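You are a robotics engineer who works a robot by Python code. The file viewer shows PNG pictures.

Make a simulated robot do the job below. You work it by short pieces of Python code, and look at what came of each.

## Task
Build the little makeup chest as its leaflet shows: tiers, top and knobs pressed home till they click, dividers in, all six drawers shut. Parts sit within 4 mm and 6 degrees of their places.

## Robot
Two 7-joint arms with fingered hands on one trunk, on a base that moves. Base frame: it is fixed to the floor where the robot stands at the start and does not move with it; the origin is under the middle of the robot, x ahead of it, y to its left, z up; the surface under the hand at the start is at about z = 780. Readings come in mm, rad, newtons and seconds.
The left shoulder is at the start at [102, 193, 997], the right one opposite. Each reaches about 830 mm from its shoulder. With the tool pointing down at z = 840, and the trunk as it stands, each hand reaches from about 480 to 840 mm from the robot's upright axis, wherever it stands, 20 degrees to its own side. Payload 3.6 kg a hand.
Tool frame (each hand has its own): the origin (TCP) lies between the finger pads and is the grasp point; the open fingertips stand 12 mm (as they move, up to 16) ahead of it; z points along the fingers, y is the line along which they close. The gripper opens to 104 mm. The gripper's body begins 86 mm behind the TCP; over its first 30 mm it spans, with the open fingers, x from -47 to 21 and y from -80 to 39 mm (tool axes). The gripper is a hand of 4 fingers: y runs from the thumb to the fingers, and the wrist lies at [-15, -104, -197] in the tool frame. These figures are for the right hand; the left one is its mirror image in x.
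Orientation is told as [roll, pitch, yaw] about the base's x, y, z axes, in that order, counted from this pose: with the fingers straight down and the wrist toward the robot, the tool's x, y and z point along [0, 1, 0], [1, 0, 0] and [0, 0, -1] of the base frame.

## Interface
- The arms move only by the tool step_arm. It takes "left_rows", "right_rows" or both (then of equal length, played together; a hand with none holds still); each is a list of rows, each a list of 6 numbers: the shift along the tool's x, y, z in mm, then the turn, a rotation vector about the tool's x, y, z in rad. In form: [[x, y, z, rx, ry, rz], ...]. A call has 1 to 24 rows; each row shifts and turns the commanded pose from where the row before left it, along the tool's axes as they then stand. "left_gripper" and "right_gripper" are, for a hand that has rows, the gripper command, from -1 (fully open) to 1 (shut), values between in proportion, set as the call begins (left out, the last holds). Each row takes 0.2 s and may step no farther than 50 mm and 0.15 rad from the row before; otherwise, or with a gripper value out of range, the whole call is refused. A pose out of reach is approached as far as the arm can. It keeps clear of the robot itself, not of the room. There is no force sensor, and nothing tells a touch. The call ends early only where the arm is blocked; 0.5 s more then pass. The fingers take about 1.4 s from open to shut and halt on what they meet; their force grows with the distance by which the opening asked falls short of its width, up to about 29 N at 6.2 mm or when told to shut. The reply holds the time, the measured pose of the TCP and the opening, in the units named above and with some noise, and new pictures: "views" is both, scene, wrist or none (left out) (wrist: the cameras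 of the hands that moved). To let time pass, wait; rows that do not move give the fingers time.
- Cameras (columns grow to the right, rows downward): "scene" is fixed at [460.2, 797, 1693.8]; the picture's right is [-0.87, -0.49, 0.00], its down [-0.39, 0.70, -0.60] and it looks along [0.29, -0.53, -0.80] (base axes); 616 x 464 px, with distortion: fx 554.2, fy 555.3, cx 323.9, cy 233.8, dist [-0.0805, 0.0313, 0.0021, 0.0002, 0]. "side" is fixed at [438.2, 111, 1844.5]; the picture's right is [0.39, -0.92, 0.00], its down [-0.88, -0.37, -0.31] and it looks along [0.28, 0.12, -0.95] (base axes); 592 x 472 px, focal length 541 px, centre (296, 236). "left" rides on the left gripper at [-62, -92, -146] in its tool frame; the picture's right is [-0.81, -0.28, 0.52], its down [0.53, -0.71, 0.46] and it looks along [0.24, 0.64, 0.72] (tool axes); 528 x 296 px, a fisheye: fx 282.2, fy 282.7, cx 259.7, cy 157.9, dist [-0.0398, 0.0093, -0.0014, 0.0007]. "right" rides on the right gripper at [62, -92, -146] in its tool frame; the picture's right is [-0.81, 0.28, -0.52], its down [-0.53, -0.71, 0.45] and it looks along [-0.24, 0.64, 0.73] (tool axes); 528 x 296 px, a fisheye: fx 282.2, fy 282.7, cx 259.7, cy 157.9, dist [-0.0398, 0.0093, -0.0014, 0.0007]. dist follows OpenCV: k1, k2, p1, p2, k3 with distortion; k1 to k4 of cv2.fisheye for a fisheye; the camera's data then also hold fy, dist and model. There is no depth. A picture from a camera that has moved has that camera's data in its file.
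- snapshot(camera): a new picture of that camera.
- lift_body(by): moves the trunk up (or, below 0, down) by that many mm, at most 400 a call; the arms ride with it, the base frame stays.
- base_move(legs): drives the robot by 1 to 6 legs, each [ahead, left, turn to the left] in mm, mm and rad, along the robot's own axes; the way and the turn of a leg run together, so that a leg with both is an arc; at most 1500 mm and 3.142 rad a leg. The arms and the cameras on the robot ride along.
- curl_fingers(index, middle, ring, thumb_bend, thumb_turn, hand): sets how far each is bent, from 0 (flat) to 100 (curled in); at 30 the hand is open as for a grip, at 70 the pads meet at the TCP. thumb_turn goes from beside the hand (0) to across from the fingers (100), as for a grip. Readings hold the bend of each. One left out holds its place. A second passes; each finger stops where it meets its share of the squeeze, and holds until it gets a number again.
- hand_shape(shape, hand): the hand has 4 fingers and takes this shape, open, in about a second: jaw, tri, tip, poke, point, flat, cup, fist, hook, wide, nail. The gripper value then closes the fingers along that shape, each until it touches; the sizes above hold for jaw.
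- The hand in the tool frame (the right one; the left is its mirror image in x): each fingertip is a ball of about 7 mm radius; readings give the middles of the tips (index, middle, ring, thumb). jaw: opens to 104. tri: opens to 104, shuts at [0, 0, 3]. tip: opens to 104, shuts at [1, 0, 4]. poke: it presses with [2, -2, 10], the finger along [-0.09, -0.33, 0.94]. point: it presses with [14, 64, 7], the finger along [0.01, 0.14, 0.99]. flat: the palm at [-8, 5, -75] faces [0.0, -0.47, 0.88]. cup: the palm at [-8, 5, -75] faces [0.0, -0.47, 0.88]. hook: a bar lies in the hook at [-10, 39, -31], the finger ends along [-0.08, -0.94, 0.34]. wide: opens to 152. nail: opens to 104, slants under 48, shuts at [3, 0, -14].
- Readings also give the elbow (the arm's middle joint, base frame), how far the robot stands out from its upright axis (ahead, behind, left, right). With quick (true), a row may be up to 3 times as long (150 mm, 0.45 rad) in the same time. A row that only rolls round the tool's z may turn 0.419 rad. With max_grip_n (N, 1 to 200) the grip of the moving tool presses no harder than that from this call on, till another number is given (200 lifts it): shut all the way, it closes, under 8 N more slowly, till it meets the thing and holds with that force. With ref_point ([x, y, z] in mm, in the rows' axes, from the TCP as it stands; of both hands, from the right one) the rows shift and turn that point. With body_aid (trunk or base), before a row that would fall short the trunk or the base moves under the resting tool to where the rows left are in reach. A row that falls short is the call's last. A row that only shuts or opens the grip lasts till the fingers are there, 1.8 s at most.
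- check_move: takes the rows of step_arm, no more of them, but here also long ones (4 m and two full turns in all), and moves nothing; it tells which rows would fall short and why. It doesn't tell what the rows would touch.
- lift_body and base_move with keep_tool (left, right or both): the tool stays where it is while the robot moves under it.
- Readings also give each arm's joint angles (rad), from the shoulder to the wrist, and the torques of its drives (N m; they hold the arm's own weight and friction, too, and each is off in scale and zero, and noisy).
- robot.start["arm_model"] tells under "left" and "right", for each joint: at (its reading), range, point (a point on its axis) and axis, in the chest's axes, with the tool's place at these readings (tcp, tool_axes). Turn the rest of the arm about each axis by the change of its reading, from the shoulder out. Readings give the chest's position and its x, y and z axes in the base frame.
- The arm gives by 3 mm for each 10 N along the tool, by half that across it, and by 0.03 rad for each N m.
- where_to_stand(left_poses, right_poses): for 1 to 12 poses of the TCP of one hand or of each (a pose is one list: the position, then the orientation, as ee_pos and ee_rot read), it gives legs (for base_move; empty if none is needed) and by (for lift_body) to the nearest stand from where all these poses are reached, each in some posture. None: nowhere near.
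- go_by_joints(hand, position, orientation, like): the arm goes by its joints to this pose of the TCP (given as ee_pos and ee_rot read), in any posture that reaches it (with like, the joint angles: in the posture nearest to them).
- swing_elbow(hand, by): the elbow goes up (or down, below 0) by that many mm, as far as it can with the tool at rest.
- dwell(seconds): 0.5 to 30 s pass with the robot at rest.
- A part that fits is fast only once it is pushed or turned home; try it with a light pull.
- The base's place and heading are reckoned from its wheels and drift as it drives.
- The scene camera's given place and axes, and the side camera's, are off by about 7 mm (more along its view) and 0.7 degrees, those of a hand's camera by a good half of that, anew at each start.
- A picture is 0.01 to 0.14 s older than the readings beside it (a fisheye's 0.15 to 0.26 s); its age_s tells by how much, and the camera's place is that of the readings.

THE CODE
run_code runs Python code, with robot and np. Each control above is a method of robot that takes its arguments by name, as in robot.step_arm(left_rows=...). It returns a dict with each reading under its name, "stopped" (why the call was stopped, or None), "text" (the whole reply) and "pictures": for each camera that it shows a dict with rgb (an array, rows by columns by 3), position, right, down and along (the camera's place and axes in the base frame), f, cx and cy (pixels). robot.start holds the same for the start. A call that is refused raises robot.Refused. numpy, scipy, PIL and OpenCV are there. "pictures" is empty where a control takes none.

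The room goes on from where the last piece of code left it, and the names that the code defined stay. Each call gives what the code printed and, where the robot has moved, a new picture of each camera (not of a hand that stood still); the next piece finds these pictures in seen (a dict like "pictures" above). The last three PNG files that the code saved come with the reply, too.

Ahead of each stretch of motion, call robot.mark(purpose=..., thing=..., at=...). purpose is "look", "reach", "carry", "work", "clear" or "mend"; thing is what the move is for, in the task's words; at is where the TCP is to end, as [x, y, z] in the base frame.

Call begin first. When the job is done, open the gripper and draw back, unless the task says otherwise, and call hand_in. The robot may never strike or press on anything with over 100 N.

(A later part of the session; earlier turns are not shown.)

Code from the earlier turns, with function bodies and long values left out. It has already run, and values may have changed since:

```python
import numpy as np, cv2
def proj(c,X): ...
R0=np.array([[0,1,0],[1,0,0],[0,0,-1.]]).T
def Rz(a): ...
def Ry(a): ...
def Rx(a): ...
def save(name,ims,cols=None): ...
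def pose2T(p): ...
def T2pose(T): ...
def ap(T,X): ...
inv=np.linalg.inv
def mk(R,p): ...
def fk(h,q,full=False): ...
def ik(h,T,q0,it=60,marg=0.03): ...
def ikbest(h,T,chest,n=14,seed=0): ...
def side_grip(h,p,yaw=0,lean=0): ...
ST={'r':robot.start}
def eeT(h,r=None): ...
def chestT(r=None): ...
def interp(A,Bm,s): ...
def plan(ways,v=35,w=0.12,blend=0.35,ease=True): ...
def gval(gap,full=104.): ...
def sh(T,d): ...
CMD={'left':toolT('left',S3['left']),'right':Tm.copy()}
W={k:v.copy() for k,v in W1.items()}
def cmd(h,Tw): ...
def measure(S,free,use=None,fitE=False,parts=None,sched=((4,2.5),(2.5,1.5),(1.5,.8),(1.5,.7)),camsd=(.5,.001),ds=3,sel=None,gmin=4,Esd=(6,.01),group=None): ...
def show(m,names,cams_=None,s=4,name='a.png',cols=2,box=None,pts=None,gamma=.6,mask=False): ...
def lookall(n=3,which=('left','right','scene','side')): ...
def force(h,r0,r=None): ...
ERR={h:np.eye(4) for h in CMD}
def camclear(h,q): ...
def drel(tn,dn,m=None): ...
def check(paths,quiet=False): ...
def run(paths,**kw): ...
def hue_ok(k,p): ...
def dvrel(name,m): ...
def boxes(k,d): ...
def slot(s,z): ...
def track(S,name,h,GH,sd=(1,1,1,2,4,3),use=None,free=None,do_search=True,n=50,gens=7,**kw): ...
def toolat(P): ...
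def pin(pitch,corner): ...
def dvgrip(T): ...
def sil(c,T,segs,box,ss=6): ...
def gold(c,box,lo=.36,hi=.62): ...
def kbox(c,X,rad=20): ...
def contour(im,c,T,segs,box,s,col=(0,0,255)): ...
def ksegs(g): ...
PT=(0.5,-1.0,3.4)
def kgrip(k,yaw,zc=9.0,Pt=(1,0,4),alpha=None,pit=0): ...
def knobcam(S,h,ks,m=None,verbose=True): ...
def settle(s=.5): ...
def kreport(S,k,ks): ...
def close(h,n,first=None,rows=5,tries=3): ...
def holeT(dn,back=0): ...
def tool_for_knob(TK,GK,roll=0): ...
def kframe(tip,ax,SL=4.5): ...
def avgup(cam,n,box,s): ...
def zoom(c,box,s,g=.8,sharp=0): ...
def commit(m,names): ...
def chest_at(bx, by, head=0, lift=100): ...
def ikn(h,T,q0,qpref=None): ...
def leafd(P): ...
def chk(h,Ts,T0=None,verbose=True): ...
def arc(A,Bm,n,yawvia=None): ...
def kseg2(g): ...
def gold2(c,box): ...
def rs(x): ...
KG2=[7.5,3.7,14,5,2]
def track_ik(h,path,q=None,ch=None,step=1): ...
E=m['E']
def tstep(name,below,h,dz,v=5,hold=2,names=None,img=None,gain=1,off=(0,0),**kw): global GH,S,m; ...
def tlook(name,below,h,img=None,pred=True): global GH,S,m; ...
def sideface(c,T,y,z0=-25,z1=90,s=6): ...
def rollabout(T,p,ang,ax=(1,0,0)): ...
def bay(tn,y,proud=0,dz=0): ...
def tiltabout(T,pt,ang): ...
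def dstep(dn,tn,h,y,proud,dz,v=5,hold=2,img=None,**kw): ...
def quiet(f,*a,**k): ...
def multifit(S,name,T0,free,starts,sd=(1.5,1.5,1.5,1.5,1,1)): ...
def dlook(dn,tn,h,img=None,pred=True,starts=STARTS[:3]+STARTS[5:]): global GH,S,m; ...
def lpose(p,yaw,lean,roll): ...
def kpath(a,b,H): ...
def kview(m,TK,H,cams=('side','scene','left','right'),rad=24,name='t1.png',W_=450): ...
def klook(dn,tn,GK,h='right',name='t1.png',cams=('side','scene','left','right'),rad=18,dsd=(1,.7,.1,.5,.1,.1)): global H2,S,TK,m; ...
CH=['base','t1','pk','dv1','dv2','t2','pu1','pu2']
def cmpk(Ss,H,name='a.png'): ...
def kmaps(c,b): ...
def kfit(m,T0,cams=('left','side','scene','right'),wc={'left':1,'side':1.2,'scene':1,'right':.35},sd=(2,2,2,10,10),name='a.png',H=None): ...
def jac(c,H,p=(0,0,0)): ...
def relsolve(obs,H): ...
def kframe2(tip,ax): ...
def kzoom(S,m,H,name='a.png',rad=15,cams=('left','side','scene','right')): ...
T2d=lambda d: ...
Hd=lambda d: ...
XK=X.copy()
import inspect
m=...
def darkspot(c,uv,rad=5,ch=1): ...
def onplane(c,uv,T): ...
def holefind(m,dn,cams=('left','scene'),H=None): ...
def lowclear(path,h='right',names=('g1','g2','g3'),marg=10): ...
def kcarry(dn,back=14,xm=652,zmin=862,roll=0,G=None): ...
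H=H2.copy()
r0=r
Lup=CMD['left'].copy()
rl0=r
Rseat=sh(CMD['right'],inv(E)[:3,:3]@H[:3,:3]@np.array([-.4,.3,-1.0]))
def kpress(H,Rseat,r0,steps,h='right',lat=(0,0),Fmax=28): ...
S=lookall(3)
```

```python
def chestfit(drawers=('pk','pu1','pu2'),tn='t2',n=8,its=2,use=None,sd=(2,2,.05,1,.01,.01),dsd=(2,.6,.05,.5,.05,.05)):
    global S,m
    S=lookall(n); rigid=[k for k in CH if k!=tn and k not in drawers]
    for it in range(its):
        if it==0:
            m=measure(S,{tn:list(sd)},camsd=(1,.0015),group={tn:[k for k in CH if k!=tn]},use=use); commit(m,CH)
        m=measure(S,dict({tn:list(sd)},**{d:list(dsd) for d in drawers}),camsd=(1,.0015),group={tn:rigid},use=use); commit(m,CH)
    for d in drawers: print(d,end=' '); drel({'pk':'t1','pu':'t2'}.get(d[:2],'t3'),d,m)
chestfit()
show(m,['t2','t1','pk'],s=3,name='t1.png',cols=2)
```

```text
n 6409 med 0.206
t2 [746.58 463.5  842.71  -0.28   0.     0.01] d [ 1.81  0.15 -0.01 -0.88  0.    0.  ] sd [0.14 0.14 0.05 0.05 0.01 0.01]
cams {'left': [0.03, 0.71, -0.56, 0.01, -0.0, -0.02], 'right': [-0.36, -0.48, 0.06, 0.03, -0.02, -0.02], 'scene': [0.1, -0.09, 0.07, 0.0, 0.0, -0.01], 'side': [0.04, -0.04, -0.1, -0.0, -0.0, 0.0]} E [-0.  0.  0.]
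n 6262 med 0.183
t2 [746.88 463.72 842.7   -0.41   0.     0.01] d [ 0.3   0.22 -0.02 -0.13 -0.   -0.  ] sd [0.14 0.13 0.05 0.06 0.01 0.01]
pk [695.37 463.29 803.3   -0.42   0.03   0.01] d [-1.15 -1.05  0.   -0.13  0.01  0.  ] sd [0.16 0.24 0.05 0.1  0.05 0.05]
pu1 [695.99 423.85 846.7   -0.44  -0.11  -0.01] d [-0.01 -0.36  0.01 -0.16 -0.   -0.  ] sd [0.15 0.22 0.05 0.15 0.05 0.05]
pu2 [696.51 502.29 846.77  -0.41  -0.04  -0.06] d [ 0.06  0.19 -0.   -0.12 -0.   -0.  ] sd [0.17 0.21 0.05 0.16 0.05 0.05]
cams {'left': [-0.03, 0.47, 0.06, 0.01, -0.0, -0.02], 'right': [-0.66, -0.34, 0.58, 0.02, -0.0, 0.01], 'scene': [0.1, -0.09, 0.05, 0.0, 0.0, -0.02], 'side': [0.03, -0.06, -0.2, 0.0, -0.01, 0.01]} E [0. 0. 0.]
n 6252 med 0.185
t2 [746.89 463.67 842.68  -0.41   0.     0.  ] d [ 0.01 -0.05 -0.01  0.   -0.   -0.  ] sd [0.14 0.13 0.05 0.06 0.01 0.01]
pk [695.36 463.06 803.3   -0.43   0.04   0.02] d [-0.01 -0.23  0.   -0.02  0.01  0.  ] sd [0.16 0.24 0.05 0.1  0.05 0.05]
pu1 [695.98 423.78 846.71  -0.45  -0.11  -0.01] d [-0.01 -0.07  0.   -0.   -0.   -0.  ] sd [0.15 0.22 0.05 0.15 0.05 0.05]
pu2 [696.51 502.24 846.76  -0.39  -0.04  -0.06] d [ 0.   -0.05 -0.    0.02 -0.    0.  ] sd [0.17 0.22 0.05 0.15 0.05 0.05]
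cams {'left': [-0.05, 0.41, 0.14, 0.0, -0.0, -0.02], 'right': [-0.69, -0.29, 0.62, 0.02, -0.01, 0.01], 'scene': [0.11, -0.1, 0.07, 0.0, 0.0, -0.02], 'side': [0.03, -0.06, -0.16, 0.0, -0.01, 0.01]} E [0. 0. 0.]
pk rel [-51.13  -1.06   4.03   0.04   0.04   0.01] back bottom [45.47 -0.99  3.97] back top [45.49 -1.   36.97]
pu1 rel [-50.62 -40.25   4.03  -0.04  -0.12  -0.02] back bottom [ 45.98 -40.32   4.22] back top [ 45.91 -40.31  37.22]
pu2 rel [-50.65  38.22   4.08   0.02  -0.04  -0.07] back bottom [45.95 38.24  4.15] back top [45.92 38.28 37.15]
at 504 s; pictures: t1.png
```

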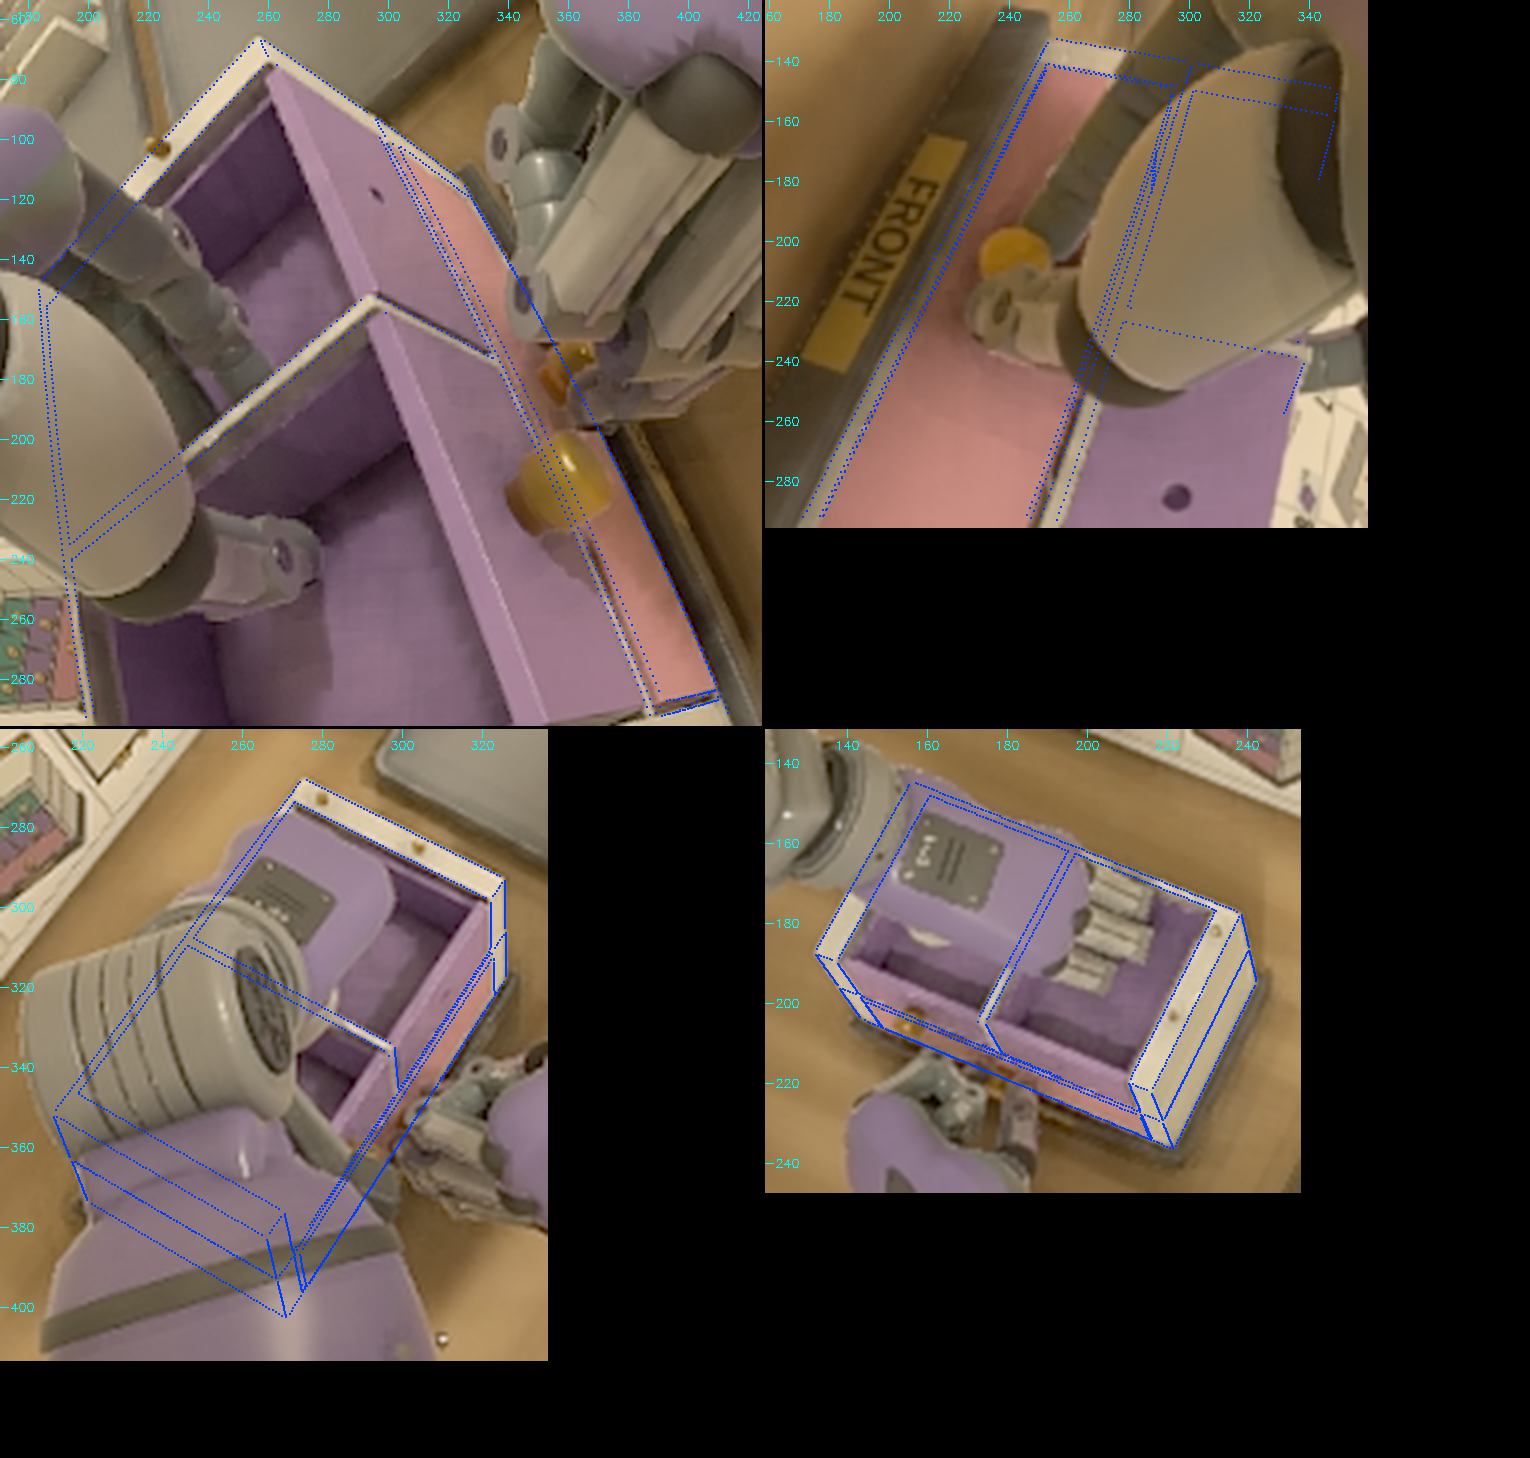

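View /workdir/runs/start0/t1.png

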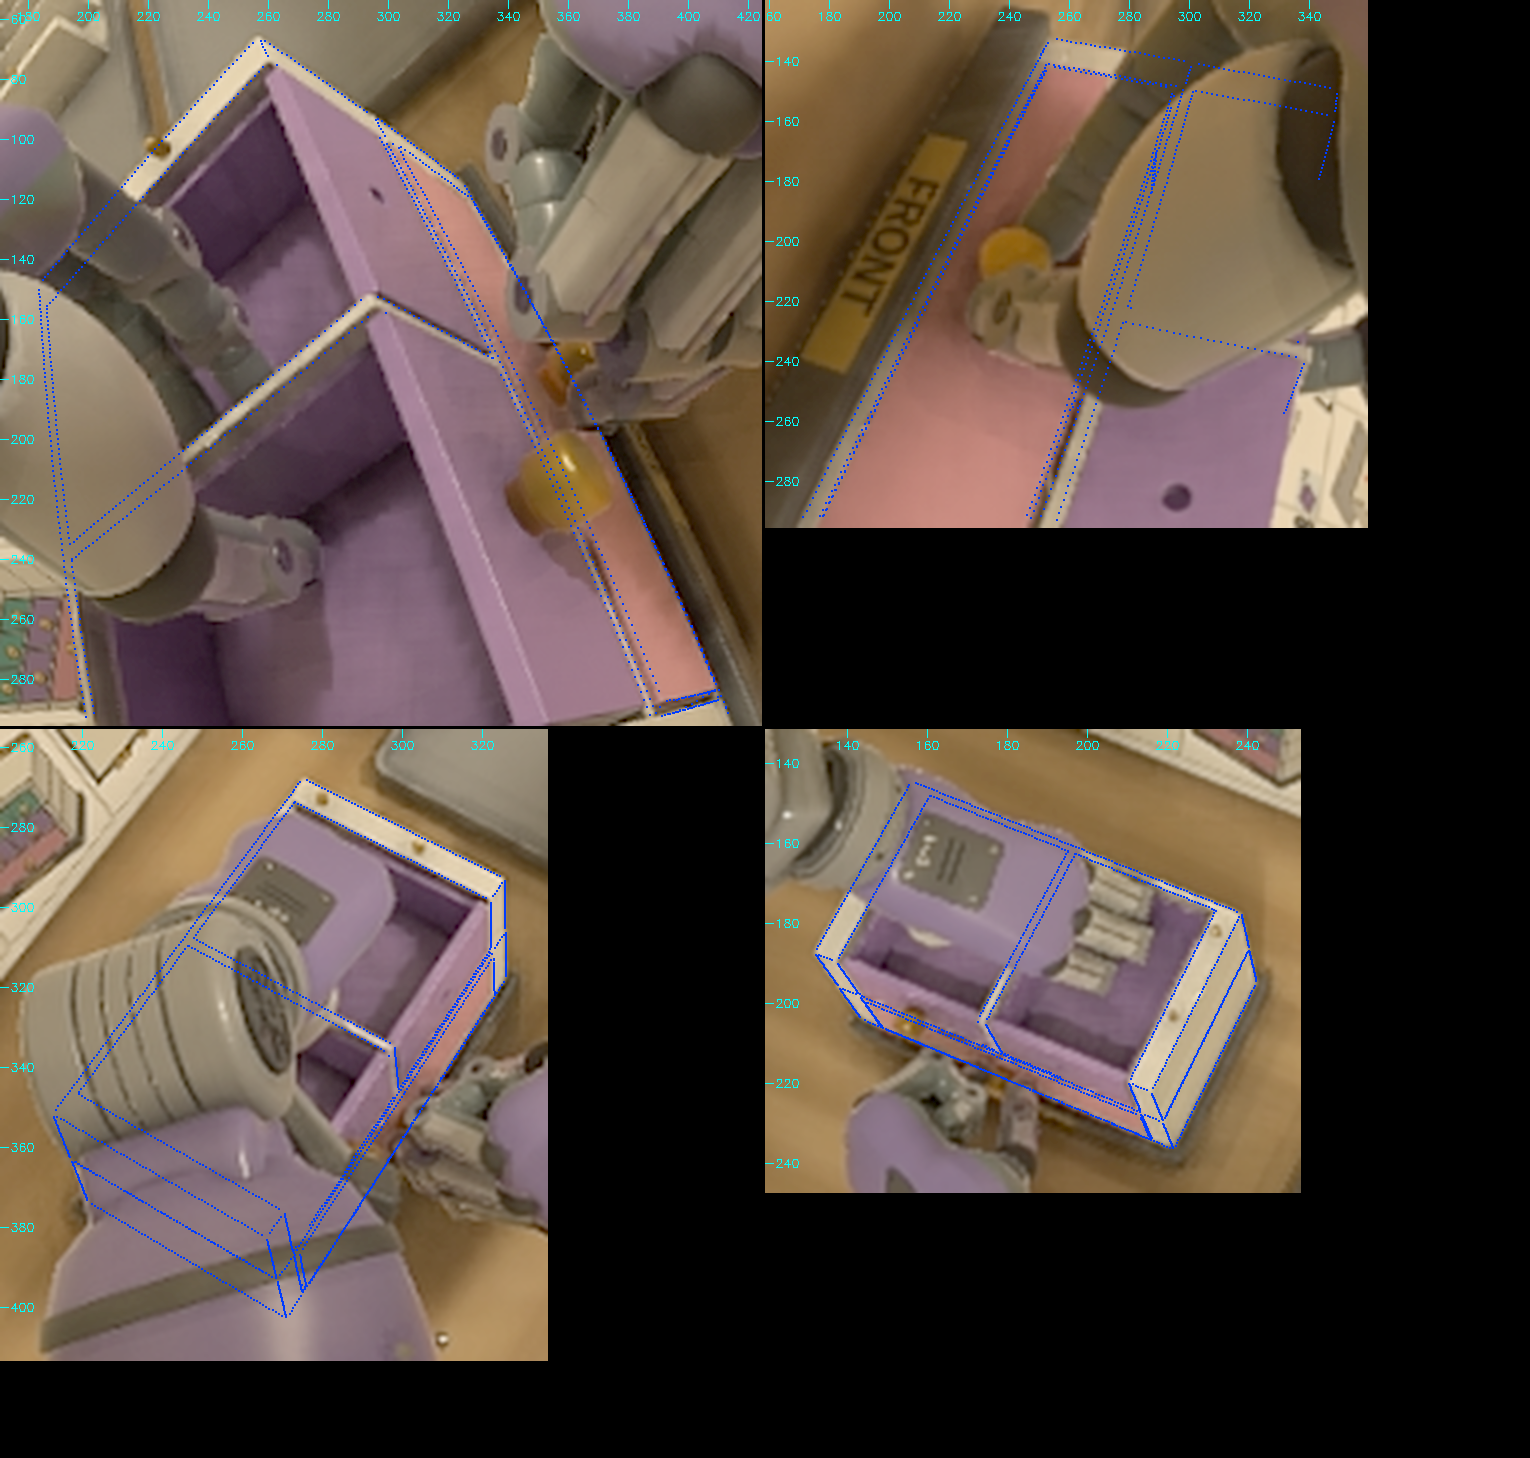

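```python
print(XK, KG2)
am=robot.start['arm_model']['right']; print([j['range'] for j in am['joints']] if 'joints' in am else am)
def pickT(lean,yaw=111,roll=0,z=None):
    # tool x along the stem heading, tool z leaning toward the stem
    R=Rz(np.radians(yaw))@R0@Ry(np.radians(lean))@Rx(np.radians(roll))
    P=np.array(XK,float).copy()
    if z is not None: P[2]=z
    return mk(R,P-R@np.array(PT))
print(pickT(15)[:3,:3])
ch=chestT()
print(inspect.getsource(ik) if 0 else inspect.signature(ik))
for lean in(0,10,20,30):
    T=cmd('right',pickT(lean)); print(lean,ikbest('right',T,ch))
```

```text
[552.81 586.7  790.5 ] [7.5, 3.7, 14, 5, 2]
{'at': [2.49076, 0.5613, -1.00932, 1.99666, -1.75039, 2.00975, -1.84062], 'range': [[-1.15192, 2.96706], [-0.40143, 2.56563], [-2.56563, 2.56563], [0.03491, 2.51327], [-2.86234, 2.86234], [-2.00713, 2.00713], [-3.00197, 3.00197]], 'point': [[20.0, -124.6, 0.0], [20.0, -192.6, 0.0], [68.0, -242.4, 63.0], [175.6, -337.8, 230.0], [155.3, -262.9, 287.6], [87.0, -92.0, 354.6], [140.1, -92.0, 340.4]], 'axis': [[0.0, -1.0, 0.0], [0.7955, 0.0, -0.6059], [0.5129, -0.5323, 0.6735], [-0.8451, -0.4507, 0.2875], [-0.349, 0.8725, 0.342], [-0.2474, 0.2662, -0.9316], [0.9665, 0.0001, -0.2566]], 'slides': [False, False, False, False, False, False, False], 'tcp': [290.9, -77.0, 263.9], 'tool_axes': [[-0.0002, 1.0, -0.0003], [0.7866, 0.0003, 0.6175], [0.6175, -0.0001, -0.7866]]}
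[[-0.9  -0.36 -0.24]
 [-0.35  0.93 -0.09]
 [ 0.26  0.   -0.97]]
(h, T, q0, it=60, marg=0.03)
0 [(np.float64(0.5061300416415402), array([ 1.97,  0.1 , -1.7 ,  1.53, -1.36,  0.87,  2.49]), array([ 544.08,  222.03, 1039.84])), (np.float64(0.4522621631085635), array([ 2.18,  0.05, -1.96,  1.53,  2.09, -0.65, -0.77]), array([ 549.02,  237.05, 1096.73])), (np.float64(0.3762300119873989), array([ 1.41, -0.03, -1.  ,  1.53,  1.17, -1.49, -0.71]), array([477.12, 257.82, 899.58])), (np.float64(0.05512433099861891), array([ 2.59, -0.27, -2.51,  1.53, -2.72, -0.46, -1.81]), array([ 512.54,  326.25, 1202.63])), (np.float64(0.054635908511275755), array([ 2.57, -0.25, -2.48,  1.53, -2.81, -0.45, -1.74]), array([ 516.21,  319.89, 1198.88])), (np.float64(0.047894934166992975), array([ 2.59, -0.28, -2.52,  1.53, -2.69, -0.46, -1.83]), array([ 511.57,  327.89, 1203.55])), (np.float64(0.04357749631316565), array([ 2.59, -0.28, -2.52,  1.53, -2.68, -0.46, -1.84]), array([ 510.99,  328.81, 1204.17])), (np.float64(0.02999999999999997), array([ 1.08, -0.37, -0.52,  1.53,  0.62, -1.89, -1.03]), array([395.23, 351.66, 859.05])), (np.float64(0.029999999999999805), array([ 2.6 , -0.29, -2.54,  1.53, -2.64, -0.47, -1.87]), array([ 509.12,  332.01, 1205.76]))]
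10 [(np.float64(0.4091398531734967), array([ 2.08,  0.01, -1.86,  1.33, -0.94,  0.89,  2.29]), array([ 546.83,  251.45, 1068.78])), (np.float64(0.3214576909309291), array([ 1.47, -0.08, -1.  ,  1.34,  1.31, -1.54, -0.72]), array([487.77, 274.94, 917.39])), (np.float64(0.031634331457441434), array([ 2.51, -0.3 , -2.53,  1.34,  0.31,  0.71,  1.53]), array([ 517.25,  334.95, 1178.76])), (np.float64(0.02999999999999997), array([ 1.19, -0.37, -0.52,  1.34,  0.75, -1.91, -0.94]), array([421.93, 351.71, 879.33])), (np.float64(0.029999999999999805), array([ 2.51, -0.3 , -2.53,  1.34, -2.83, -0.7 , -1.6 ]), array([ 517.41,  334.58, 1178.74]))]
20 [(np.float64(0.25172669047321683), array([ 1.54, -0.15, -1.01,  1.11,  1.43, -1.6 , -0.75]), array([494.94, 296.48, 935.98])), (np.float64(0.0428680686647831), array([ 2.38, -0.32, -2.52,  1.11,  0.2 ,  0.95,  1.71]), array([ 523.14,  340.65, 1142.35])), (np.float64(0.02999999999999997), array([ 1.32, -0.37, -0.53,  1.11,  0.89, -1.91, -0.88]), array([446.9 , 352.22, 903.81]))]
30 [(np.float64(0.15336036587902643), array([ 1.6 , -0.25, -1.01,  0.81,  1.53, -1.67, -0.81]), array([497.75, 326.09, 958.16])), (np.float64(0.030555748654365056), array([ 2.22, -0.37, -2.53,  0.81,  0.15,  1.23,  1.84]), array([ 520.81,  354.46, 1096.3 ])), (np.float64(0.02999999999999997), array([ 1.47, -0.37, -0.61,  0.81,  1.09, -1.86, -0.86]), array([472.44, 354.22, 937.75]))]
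at 504 s; pictures: none, as the robot has not moved
```

```python
LEAN=15
def GKside(lean): 
    a=np.radians(lean); st=np.array([np.cos(a),0,np.sin(a)])   # stem direction in the tool frame
    return kframe2(np.array(PT)+13*st,-st)
def insT(dn,back,lean,phi,G=None):
    G=GKside(lean) if G is None else G
    H=holeT(dn,back); T=tool_for_knob(H,G,0)
    # want the tool to come from above (phi=0) or from the right (phi=90)
    best=None
    for ro in np.arange(-180,180,1.):
        T=tool_for_knob(H,G,ro); z=T[:3,2]; f=np.degrees(np.arctan2(z[1],-z[2]))
        if best is None or abs(f-phi)<best[0]: best=(abs(f-phi),T)
    return best[1]
qp,_=ik('right',inv(ch)@cmd('right',pickT(LEAN)),np.array([1.8,-.05,-1.5,1.3,1.6,-1.1,-.75])); print(qp,_)
for phi in(30,45,60,75):
    T=insT('pu1',0,LEAN,phi); print(phi,T[:3,3],T[:3,2],'wrist',ap(T,[-15,-104,-197]),'cam',ap(T,[62,-92,-146]))
    for o in ikbest('right',cmd('right',T),ch)[:4]: print('   ',round(o[0],2),o[1],o[2],camclear('right',o[1]))
```

```text
[ 1.78 -0.01 -1.43  1.23  1.8  -1.25 -0.74] 0.00046586634102514476
30 [685.56 421.42 867.72] [ 0.26  0.48 -0.84] wrist [ 619.64  418.85 1081.02] cam [ 707.31  422.43 1049.79]
    0.32 [ 2.07  0.36 -1.54  1.74 -1.87  1.69 -0.05] [ 538.2   143.76 1076.58] (89, -28)
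    0.2 [ 1.94  0.34 -1.38  1.74 -1.98  1.81 -0.1 ] [ 534.87  147.55 1041.98] (90, -25)
    0.11 [ 1.85  0.32 -1.27  1.74 -2.07  1.9  -0.14] [ 530.72  153.56 1017.07] (90, -24)
45 [685.55 420.93 867.01] [ 0.27  0.68 -0.68] wrist [ 619.22  363.22 1072.24] cam [ 706.95  374.78 1043.19]
    0.63 [ 2.09  0.53 -1.59  1.84 -1.8   1.37 -0.05] [ 520.81   94.21 1081.98] (83, -42)
    0.38 [ 2.57  0.38 -2.19  1.84 -1.48  0.89 -0.01] [ 515.03  131.51 1205.22] (76, -55)
    0.35 [ 1.78  0.48 -1.2   1.84 -2.01  1.66 -0.15] [ 511.04  106.6  1003.22] (86, -36)
    0.13 [ 1.55  0.36 -0.91  1.84 -2.21  1.88 -0.28] [495.98 136.85 945.12] (87, -34)
60 [685.55 420.63 866.2 ] [ 0.27  0.83 -0.48] wrist [ 618.87  311.76 1049.36] cam [ 706.64  330.47 1024.47]
    0.61 [ 2.19  0.66 -1.79  1.9  -1.69  0.96 -0.08] [ 500.74   56.48 1103.19] (73, -58)
    0.59 [ 1.64  0.6  -1.1   1.9  -1.96  1.42 -0.21] [481.82  70.03 978.2 ] (78, -52)
    0.58 [ 1.63  0.6  -1.08  1.9  -1.97  1.43 -0.22] [481.1   71.39 974.98] (78, -51)
    0.32 [ 1.38  0.43 -0.74  1.9  -2.15  1.69 -0.35] [463.13 113.24 911.47] (80, -49)
75 [685.56 420.56 865.34] [ 0.27  0.93 -0.25] wrist [ 618.59  267.97 1013.94] cam [706.4  292.51 994.93]
    0.6 [ 1.47  0.68 -0.98  1.91 -1.88  1.18 -0.34] [448.06  46.74 949.07] (65, -67)
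    0.6 [ 1.33  0.59 -0.78  1.91 -1.96  1.33 -0.39] [437.84  68.32 914.48] (66, -66)
    0.6 [ 1.47  0.68 -0.98  1.91 -1.88  1.18 -0.34] [448.03  46.76 949.01] (65, -67)
    0.6 [ 2.22  0.75 -1.95  1.91 -1.55  0.58 -0.23] [ 484.     32.67 1105.86] (64, -68)
at 504 s; pictures: none, as the robot has not moved
```

```python
def armpts(h,q,ch=None,n=6):
    ch=chestT() if ch is None else ch
    T,P,A=fk(h,q,True); P=ap(E@ch,P); Tw=E@ch@T; o=[]
    for a,b,rad in((1,3,55),(3,5,50)):
        for s in np.linspace(0,1,n): o.append(np.r_[P[a]*(1-s)+P[b]*s,rad])
    s=1 if h=='right' else -1
    for X,rad in(([-15,-104,-197],42),([-14,-70,-150],38),([-13,-35,-110],38),([-12,5,-85],32),([-12,35,-55],28),([0,-45,-65],24),([0,-30,-28],13),([-10,35,-22],22),([0,0,0],18),([62,-92,-146],28)):
        o.append(np.r_[ap(Tw,np.array(X)*[s,1,1.]),rad])
    return np.array(o)
def armgap(A,B):
    d=np.linalg.norm(A[:,None,:3]-B[None,:,:3],axis=2)-A[:,None,3]-B[None,:,3]; i,j=np.unravel_index(d.argmin(),d.shape); return round(d.min()),int(i),int(j)
ql=np.array(ST['r']['left_joint angles']); qr=np.array(ST['r']['right_joint angles'])
print('now',armgap(armpts('left',ql),armpts('right',qr)))
Lpark=side_grip('left',[800,660,935],25,25)
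qlp,e=ik('left',inv(ch)@cmd('left',Lpark),ql); A=armpts('left',qlp); print(qlp,e,'elbow',A[5],'leaf',(leafd(A[:,:3])-A[:,3]).min(),'vs pick',armgap(A,armpts('right',qp)))
for phi in(50,60,70,80):
    T=insT('pu1',0,LEAN,phi)
    for q0 in([1.6,.6,-1.1,1.9,1.18,-1.42,2.9],[1.35,.55,-.78,1.9,1.1,-1.4,2.75]):
        q,e=ik('right',inv(ch)@cmd('right',T),np.array(q0)); print(phi,q,round(e,3),armpts('right',q)[5].round(),camclear('right',q),armgap(armpts('left',ql),armpts('right',q)))
Tp=pickT(LEAN); cur=E@CMD['right']
for phi in(50,60,70,80):
    Ti=insT('pu1',14,LEAN,phi)
    seq=[sh(cur,[-25,0,10])]+arc(sh(cur,[-25,0,10]),sh(Tp,[0,0,40]),6)+[Tp,sh(Tp,[0,0,60])]+arc(sh(Tp,[0,0,60]),sh(Ti,[-25,0,10]),12,-201)+[Ti,sh(Ti,[26,0,0])]
    print(phi,end=' '); chk('right',[cmd('right',T) for T in seq])
```

```text
now (41, 20, 20)
[ 1.68  0.84 -0.76  1.53  1.32 -1.23 -0.79] 0.0001664798713426515 elbow [ 442.81  826.64 1015.77   55.  ] leaf 140.4678674663112 vs pick (103, 15, 11)
50 [ 1.72  0.52 -1.15  1.87  1.14 -1.59  2.97] 0.0 [499.  92. 991.  55.] (84, -41) (35, 16, 18)
50 [ 1.57  0.44 -0.95  1.87  1.02 -1.74  2.89] 0.0 [489. 112. 952.  55.] (85, -39) (35, 16, 18)
60 [ 1.63  0.6  -1.08  1.9   1.18 -1.43  2.92] 0.0 [478.  69. 975.  55.] (78, -51) (36, 16, 18)
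60 [ 1.47  0.5  -0.86  1.9   1.06 -1.59  2.84] 0.0 [468.  92. 934.  55.] (79, -50) (36, 16, 18)
70 [ 1.53  0.66 -1.01  1.91  1.23 -1.26  2.85] 0.0 [456.  51. 958.  55.] (70, -62) (38, 19, 20)
70 [ 1.36  0.55 -0.78  1.91  1.13 -1.44  2.78] 0.0 [445.  77. 916.  55.] (71, -60) (38, 19, 20)
80 [ 1.42  0.71 -0.96  1.9   1.31 -1.09  2.75] 0.0 [435.  38. 943.  55.] (60, -72) (38, 19, 20)
80 [ 1.25  0.58 -0.7   1.9   1.21 -1.28  2.69] 0.0 [421.  67. 900.  55.] (61, -71) (38, 19, 20)
50 right hand would fall short: row 7, 8, 9, 10, 21 (row 7: the arm would meet the other arm; short by 19.0 mm and 0.14 rad; another posture of the arm reaches the last pose; with body_aid the robot looks for a place from which the rows are in reach)
right fingertips at the last pose, as now bent (base frame): [[700.0, 420.0, 853.0], [675.0, 385.0, 901.0], [657.0, 385.0, 904.0], [701.0, 434.0, 872.0]]
60 right hand would fall short: row 7, 8, 9, 10 (row 7: the arm would meet the other arm; short by 19.0 mm and 0.14 rad; another posture of the arm reaches the last pose; with body_aid the robot looks for a place from which the rows are in reach)
right fingertips at the last pose, as now bent (base frame): [[700.0, 422.0, 852.0], [675.0, 380.0, 894.0], [657.0, 379.0, 897.0], [701.0, 433.0, 873.0]]
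70 right hand would fall short: row 7, 8, 9, 10 (row 7: the arm would meet the other arm; short by 19.0 mm and 0.14 rad; another posture of the arm reaches the last pose; with body_aid the robot looks for a place from which the rows are in reach)
right fingertips at the last pose, as now bent (base frame): [[700.0, 424.0, 851.0], [675.0, 375.0, 884.0], [657.0, 374.0, 887.0], [702.0, 431.0, 873.0]]
80 right hand would fall short: row 7, 8, 9, 10 (row 7: the arm would meet the other arm; short by 19.0 mm and 0.14 rad; another posture of the arm reaches the last pose; with body_aid the robot looks for a place from which the rows are in reach)
right fingertips at the last pose, as now bent (base frame): [[700.0, 427.0, 851.0], [675.0, 373.0, 875.0], [657.0, 371.0, 877.0], [701.0, 429.0, 874.0]]
at 504 s; pictures: scene, side
```

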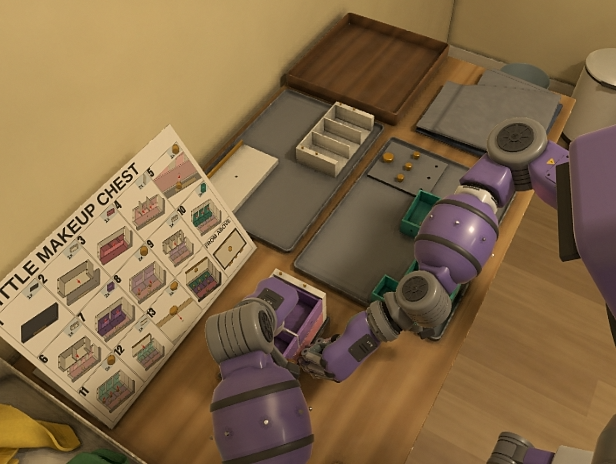

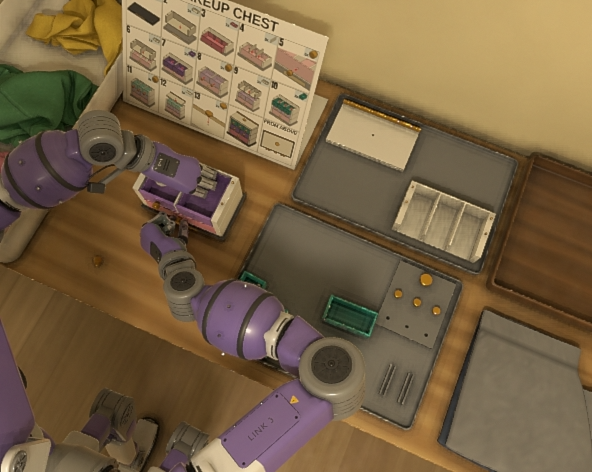

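```python
r=kpress(H,Rseat,r0,((5,None),),lat=(.3,-.15),Fmax=40)
robot.mark(purpose='clear',thing='small knob on the pink drawer',at=(E@CMD['right'])[:3,3].round().tolist())
r=run({'right':[CMD['right']]*3},grip={'right':gval(28)},max_grip_n=200,show=False)
Rb=sh(CMD['right'],[-24,0,6])
Lw=E@Lup@ERR['left']
Lways=[Lup,sh(Lup,[0,0,48]),cmd('left',interp(sh(Lw,[0,0,75]),Lpark,.4)),cmd('left',Lpark)]
pl=plan({'left':Lways},v=[9,22,38,38],w=.1,blend=.45); n=len(pl['left'])
pr=plan({'right':[sh(CMD['right'],[-8,0,0]),Rb]},v=[4,9])['right']; pr=pr+[pr[-1]]*(n-len(pr))
print(n,[np.round((E@T)[:3,3]).tolist() for T in pl['left']])
r=run({'left':pl['left'],'right':pr},hold=1)
chestfit(its=1)
```

```text
a 5 F [ 2.4 -0.7 -3.1] tcp in hole frame [ 7.2 -2.1 10.8] gap 10.0 [1.2, 11.8, 4.0] [3.7, -11.0, 2.4]
11 [[750.0, 461.0, 857.0], [750.0, 461.0, 867.0], [750.0, 461.0, 881.0], [750.0, 462.0, 901.0], [753.0, 472.0, 919.0], [760.0, 500.0, 931.0], [768.0, 535.0, 939.0], [777.0, 571.0, 941.0], [786.0, 607.0, 940.0], [795.0, 644.0, 938.0], [800.0, 660.0, 937.0]]
t509.8 left pos [802.4 663.5 937.4] err [ 3.4  -0.93  0.68] [ 0.1  -0.1   0.08] gap 31.4 q [1.68, 0.83, -0.75, 1.52, 1.31, -1.24, -0.79] elb [446.4, 827.7, 1012.5]
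t509.8 right pos [663.4 465.9 833.1] err [ 0.09  1.49 -0.22] [-0.38  0.33 -0.05] gap 27.4 q [1.98, 0.61, -1.88, 2.14, 0.1, -0.75, 0.26] elb [502.6, 71.8, 1045.6]
n 7729 med 0.184
t2 [746.9  463.72 842.67  -0.43   0.     0.01] d [ 0.01  0.05 -0.01 -0.02 -0.    0.  ] sd [0.12 0.11 0.05 0.05 0.01 0.01]
cams {'left': [1.19, -1.26, -0.73, 0.18, -0.02, -0.09], 'right': [-0.52, -1.24, -0.02, 0.03, 0.02, 0.04], 'scene': [0.15, -0.13, -0.04, 0.0, 0.0, -0.02], 'side': [0.05, -0.07, -0.17, 0.0, -0.01, 0.01]} E [-0. -0. -0.]
n 7695 med 0.182
t2 [746.93 463.64 842.65  -0.42   0.     0.01] d [ 0.03 -0.07 -0.02  0.01 -0.    0.  ] sd [0.13 0.11 0.05 0.05 0.01 0.01]
pk [695.46 463.37 803.3   -0.6    0.05   0.01] d [ 0.09  0.24  0.01 -0.14  0.01 -0.01] sd [0.17 0.43 0.05 0.13 0.05 0.05]
pu1 [695.9  424.22 846.69  -0.37  -0.11  -0.01] d [-0.08  0.37 -0.01  0.1   0.   -0.  ] sd [0.16 0.28 0.05 0.24 0.05 0.05]
pu2 [696.46 502.5  846.75  -0.32  -0.04  -0.06] d [-0.08  0.19 -0.    0.09 -0.   -0.  ] sd [0.17 0.23 0.05 0.19 0.05 0.05]
cams {'left': [1.28, -1.35, -0.71, 0.18, -0.04, -0.08], 'right': [-0.54, -1.2, -0.04, 0.03, 0.02, 0.04], 'scene': [0.17, -0.12, 0.0, 0.0, 0.0, -0.02], 'side': [0.06, -0.06, -0.14, 0.0, -0.01, 0.01]} E [-0. -0. -0.]
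pk rel [-51.07  -0.74   4.07  -0.1    0.05   0.  ] back bottom [45.53 -0.91  3.99] back top [45.56 -0.92 36.99]
pu1 rel [-50.74 -39.8    4.04   0.05  -0.11  -0.02] back bottom [ 45.86 -39.71   4.23] back top [ 45.79 -39.7   37.23]
pu2 rel [-50.76  38.49   4.1    0.1   -0.05  -0.07] back bottom [45.84 38.66  4.18] back top [45.81 38.7  37.18]
at 510 s; pictures: scene, right, left, side
```

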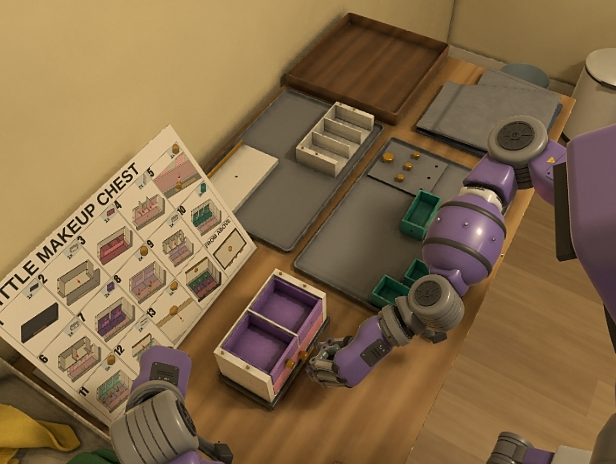

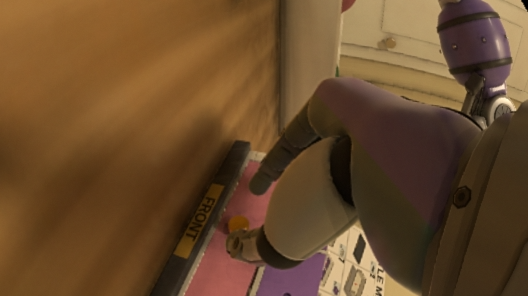

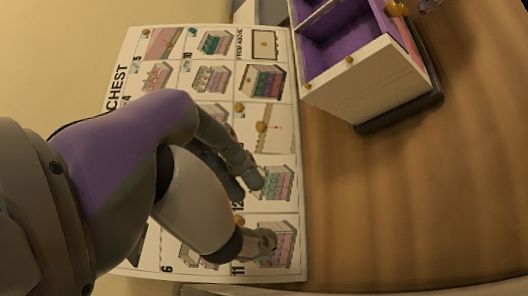

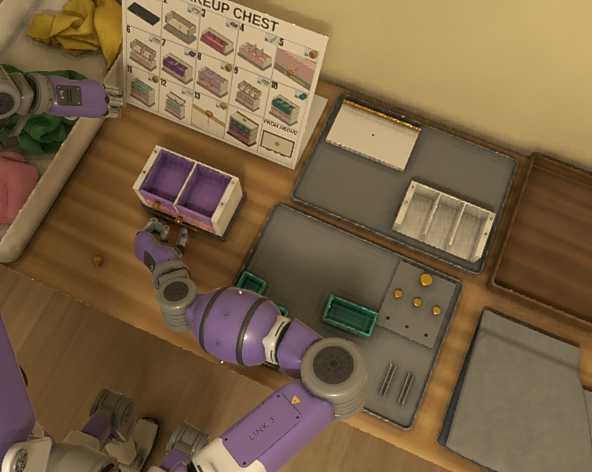

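```python
def boxgap(A,name='t2',lo=(-65,-96,-60),hi=(56,96,50)):
    L=ap(inv(pose2T(W[name])),A[:,:3]); d=np.linalg.norm(np.maximum(np.maximum(np.array(lo)-L,L-np.array(hi)),0),axis=1)-A[:,3]; return round(d.min()),int(d.argmin())
def pathgap(h,path,other=None,step=1,**kw):
    q=np.array(ST['r'][h+'_joint angles']); ch=chestT(); o=[]
    oh='left' if h=='right' else 'right'; qo=np.array(ST['r'][oh+'_joint angles'])
    for i,T in enumerate(path):
        q,e=ik(h,inv(ch)@T,q); A=armpts(h,q)
        if other is not None: qo,_=ik(oh,inv(ch)@other[i],qo)
        if i%step==0 or i==len(path)-1: o.append((i,(E@T)[:3,3].round().tolist(),'chest',boxgap(A,**kw),'arm',armgap(A,armpts(oh,qo)),'table',round((A[:,2]-A[:,3]).min()-783),'q',q.round(1).tolist()))
    for x in o: print(*x)
cur=E@CMD['right']@ERR['right']; Tp=pickT(LEAN); Th=sh(Tp,[0,0,42])
ws=arc(cur,Th,4)
ws[0][:3,3]=[630,480,838]; ws[1][:3,3]=[596,515,842]; ws[2][:3,3]=[568,555,840]
p=plan({'right':[cmd('right',T) for T in ws]},v=30,w=.14,blend=.5); check(p); pathgap('right',p['right'],step=2)
```

```text
10 rows: every row is in reach
0 [655.0, 466.0, 835.0] chest (9, 20) arm (196, 19, 16) table 34 q [2.0, 0.6, -1.9, 2.1, 0.2, -0.7, 0.2]
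2 [626.0, 487.0, 839.0] chest (38, 20) arm (182, 16, 21) table 38 q [2.3, 0.5, -2.0, 2.1, 0.7, -0.6, 0.2]
4 [597.0, 518.0, 842.0] chest (67, 20) arm (160, 16, 21) table 41 q [2.5, 0.3, -2.2, 1.9, 1.4, -0.4, -0.1]
6 [573.0, 552.0, 840.0] chest (74, 14) arm (133, 15, 21) table 39 q [2.4, 0.2, -2.0, 1.7, 2.1, -0.6, -0.6]
8 [557.0, 583.0, 836.0] chest (57, 14) arm (107, 14, 21) table 35 q [2.2, 0.0, -1.9, 1.4, 2.3, -0.9, -0.8]
9 [554.0, 590.0, 835.0] chest (52, 14) arm (100, 11, 15) table 34 q [2.2, -0.0, -1.8, 1.3, 2.3, -1.0, -0.9]
at 510 s; pictures: scene, side
```

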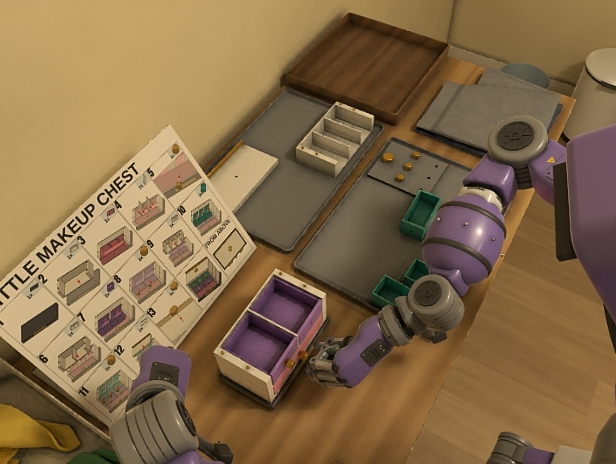

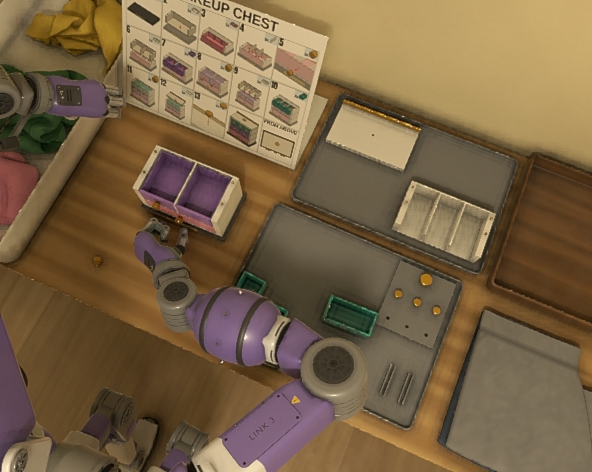

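```python
S0=lookall(8,('side',))
robot.mark(purpose='mend',thing='fallen small knob',at=Tp[:3,3].round().tolist())
r=run(p,hold=2)
S=lookall(8); m=measure(S,{},camsd=(1.5,.002))
ims=[]
for k in('right','side','scene'):
    c=m['cams'][k]; b=kbox(c,np.array(XK),25); print(k,b,proj(c,np.array([XK])))
    if b[2]-b[0]>5 and b[3]-b[1]>5: ims.append(zoom(S[k],b,int(600/(b[2]-b[0])),.8,.5))
b=kbox(m['cams']['side'],np.array(XK),25); ims.append(zoom(S0['side'],b,int(600/(b[2]-b[0])),.8,.5))
save('t2.png',ims,2)
```

```text
t512.7 right pos [557.5 593.3 834. ] err [ 3.17  0.5  -1.32] [-0.16  0.26 -0.04] gap 27.4 q [2.12, -0.01, -1.81, 1.27, 2.3, -1.03, -0.84] elb [549.2, 258.7, 1086.0]
n 5472 med 0.171
cams {'left': [0.55, 1.11, -0.39, 0.01, 0.04, 0.05], 'right': [0.0, 0.0, 0.0, 0.0, 0.0, 0.0], 'scene': [0.01, -0.07, -0.02, 0.0, 0.0, -0.01], 'side': [0.11, -0.09, 0.08, 0.0, -0.0, 0.01]} E [-0.  0. -0.]
right (197, 201, 264, 267) [[230.45 234.07]]
side (85, 249, 109, 273) [[ 97.02 260.73]]
scene (323, 452, 354, 464) [[338.72 467.21]]
at 513 s; pictures: scene, right, side, t2.png
```

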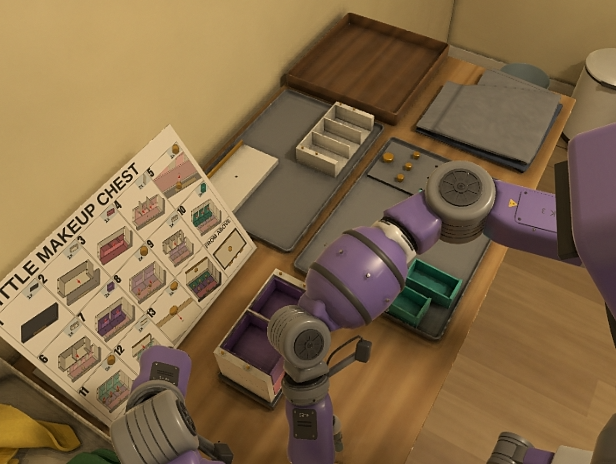

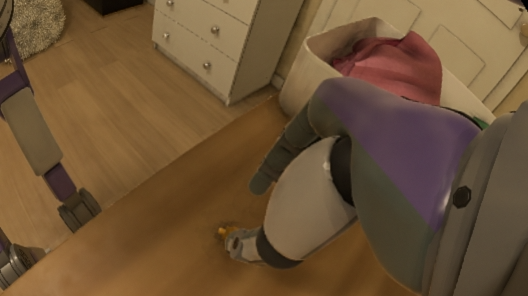

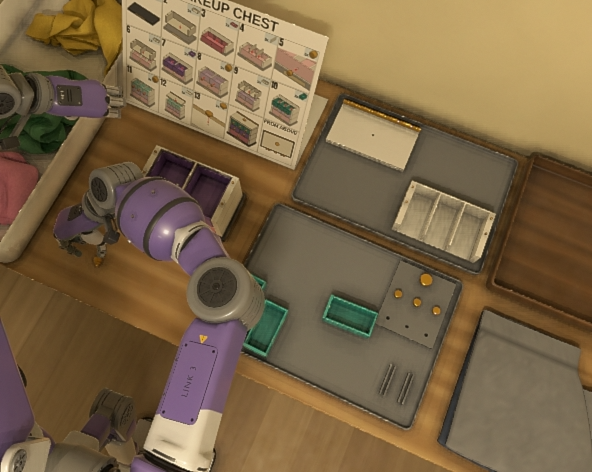

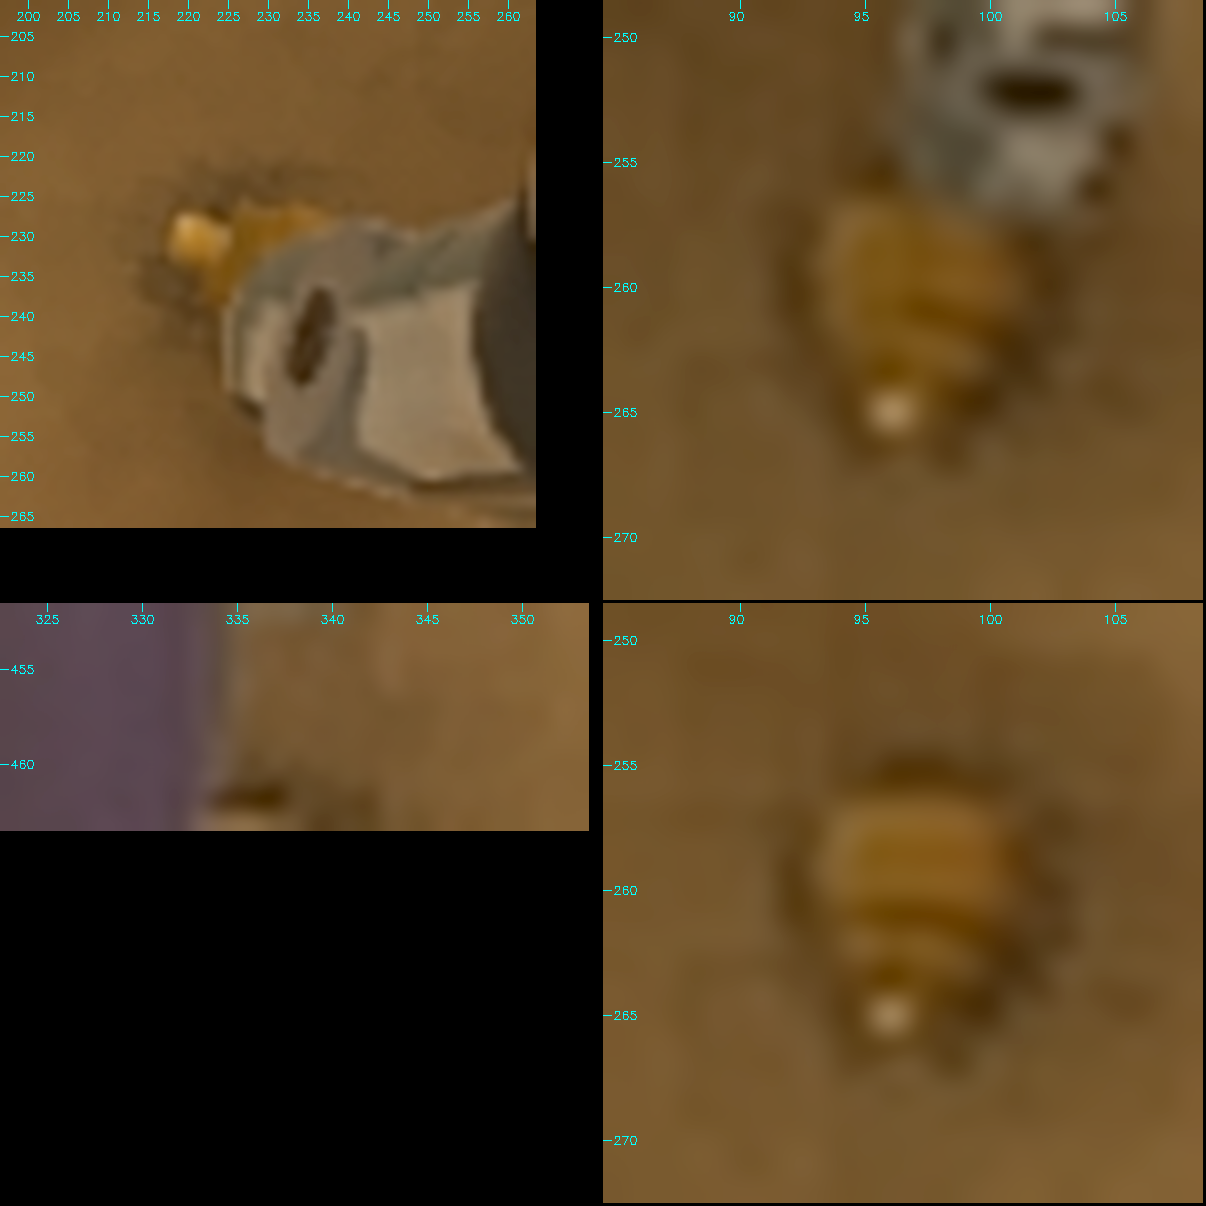

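```python
Z=mk(np.eye(3),[0,0,790.5])
cs=m['cams']['side']; cr=m['cams']['right']
hc=onplane(cs,[97.15,258.9],Z); ts=onplane(cs,[95.9,266.0],Z); tr=onplane(cr,[218.4,230.2],Z)
print(hc,ts,tr,np.degrees(np.arctan2(*(ts-hc)[[1,0]])),np.linalg.norm(ts-hc))
print('tool cam',T2pose(m['tools']['right']),'\nee',T2pose(E@eeT('right')),'\nfk',T2pose(E@chestT()@fk('right',ST['r']['right_joint angles'])),'\ncmd',T2pose(E@CMD['right']@ERR['right']))
def lyingT(hc,hd):
    u=np.array([np.cos(np.radians(hd)),np.sin(np.radians(hd)),0]); return kframe2(np.r_[hc[:2],790.5]+13*u,-u)
SEG=[(-4,2,0,2),(0,5,3.7,5),(5,7.5,12.5,7.5),(3.7,6.2,14,6)]
def kov(m,TK,cams,name,rad=18,S_=None):
    ims=[]
    for k in cams:
        c=m['cams'][k]; b=kbox(c,ap(TK,[0,0,5]),rad); s_=int(560/(b[2]-b[0])); im=zoom((S_ or S)[k],b,s_,.8,.5); contour(im,c,TK,SEG,b,s_); ims.append(im)
    save(name,ims,len(cams))
TKl=lyingT(hc,np.degrees(np.arctan2(*(ts-hc)[[1,0]])))
kov(m,TKl,('side','right'),'t1.png')
```

```text
[556.29 588.34   0.  ] [542.22 583.36   0.  ] [544.29 582.38   0.  ] -160.47988499375845 14.918716577901547
tool cam [ 555.63  589.76  834.49 -159.04  -15.39 -179.99] 
ee [ 557.63  590.17  834.   -159.06  -15.3  -179.94] 
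fk [ 555.86  590.32  835.06 -158.92  -15.36  179.99] 
cmd [ 553.72  588.12  835.65 -159.    -15.   -180.  ]
at 513 s; pictures: t1.png
```

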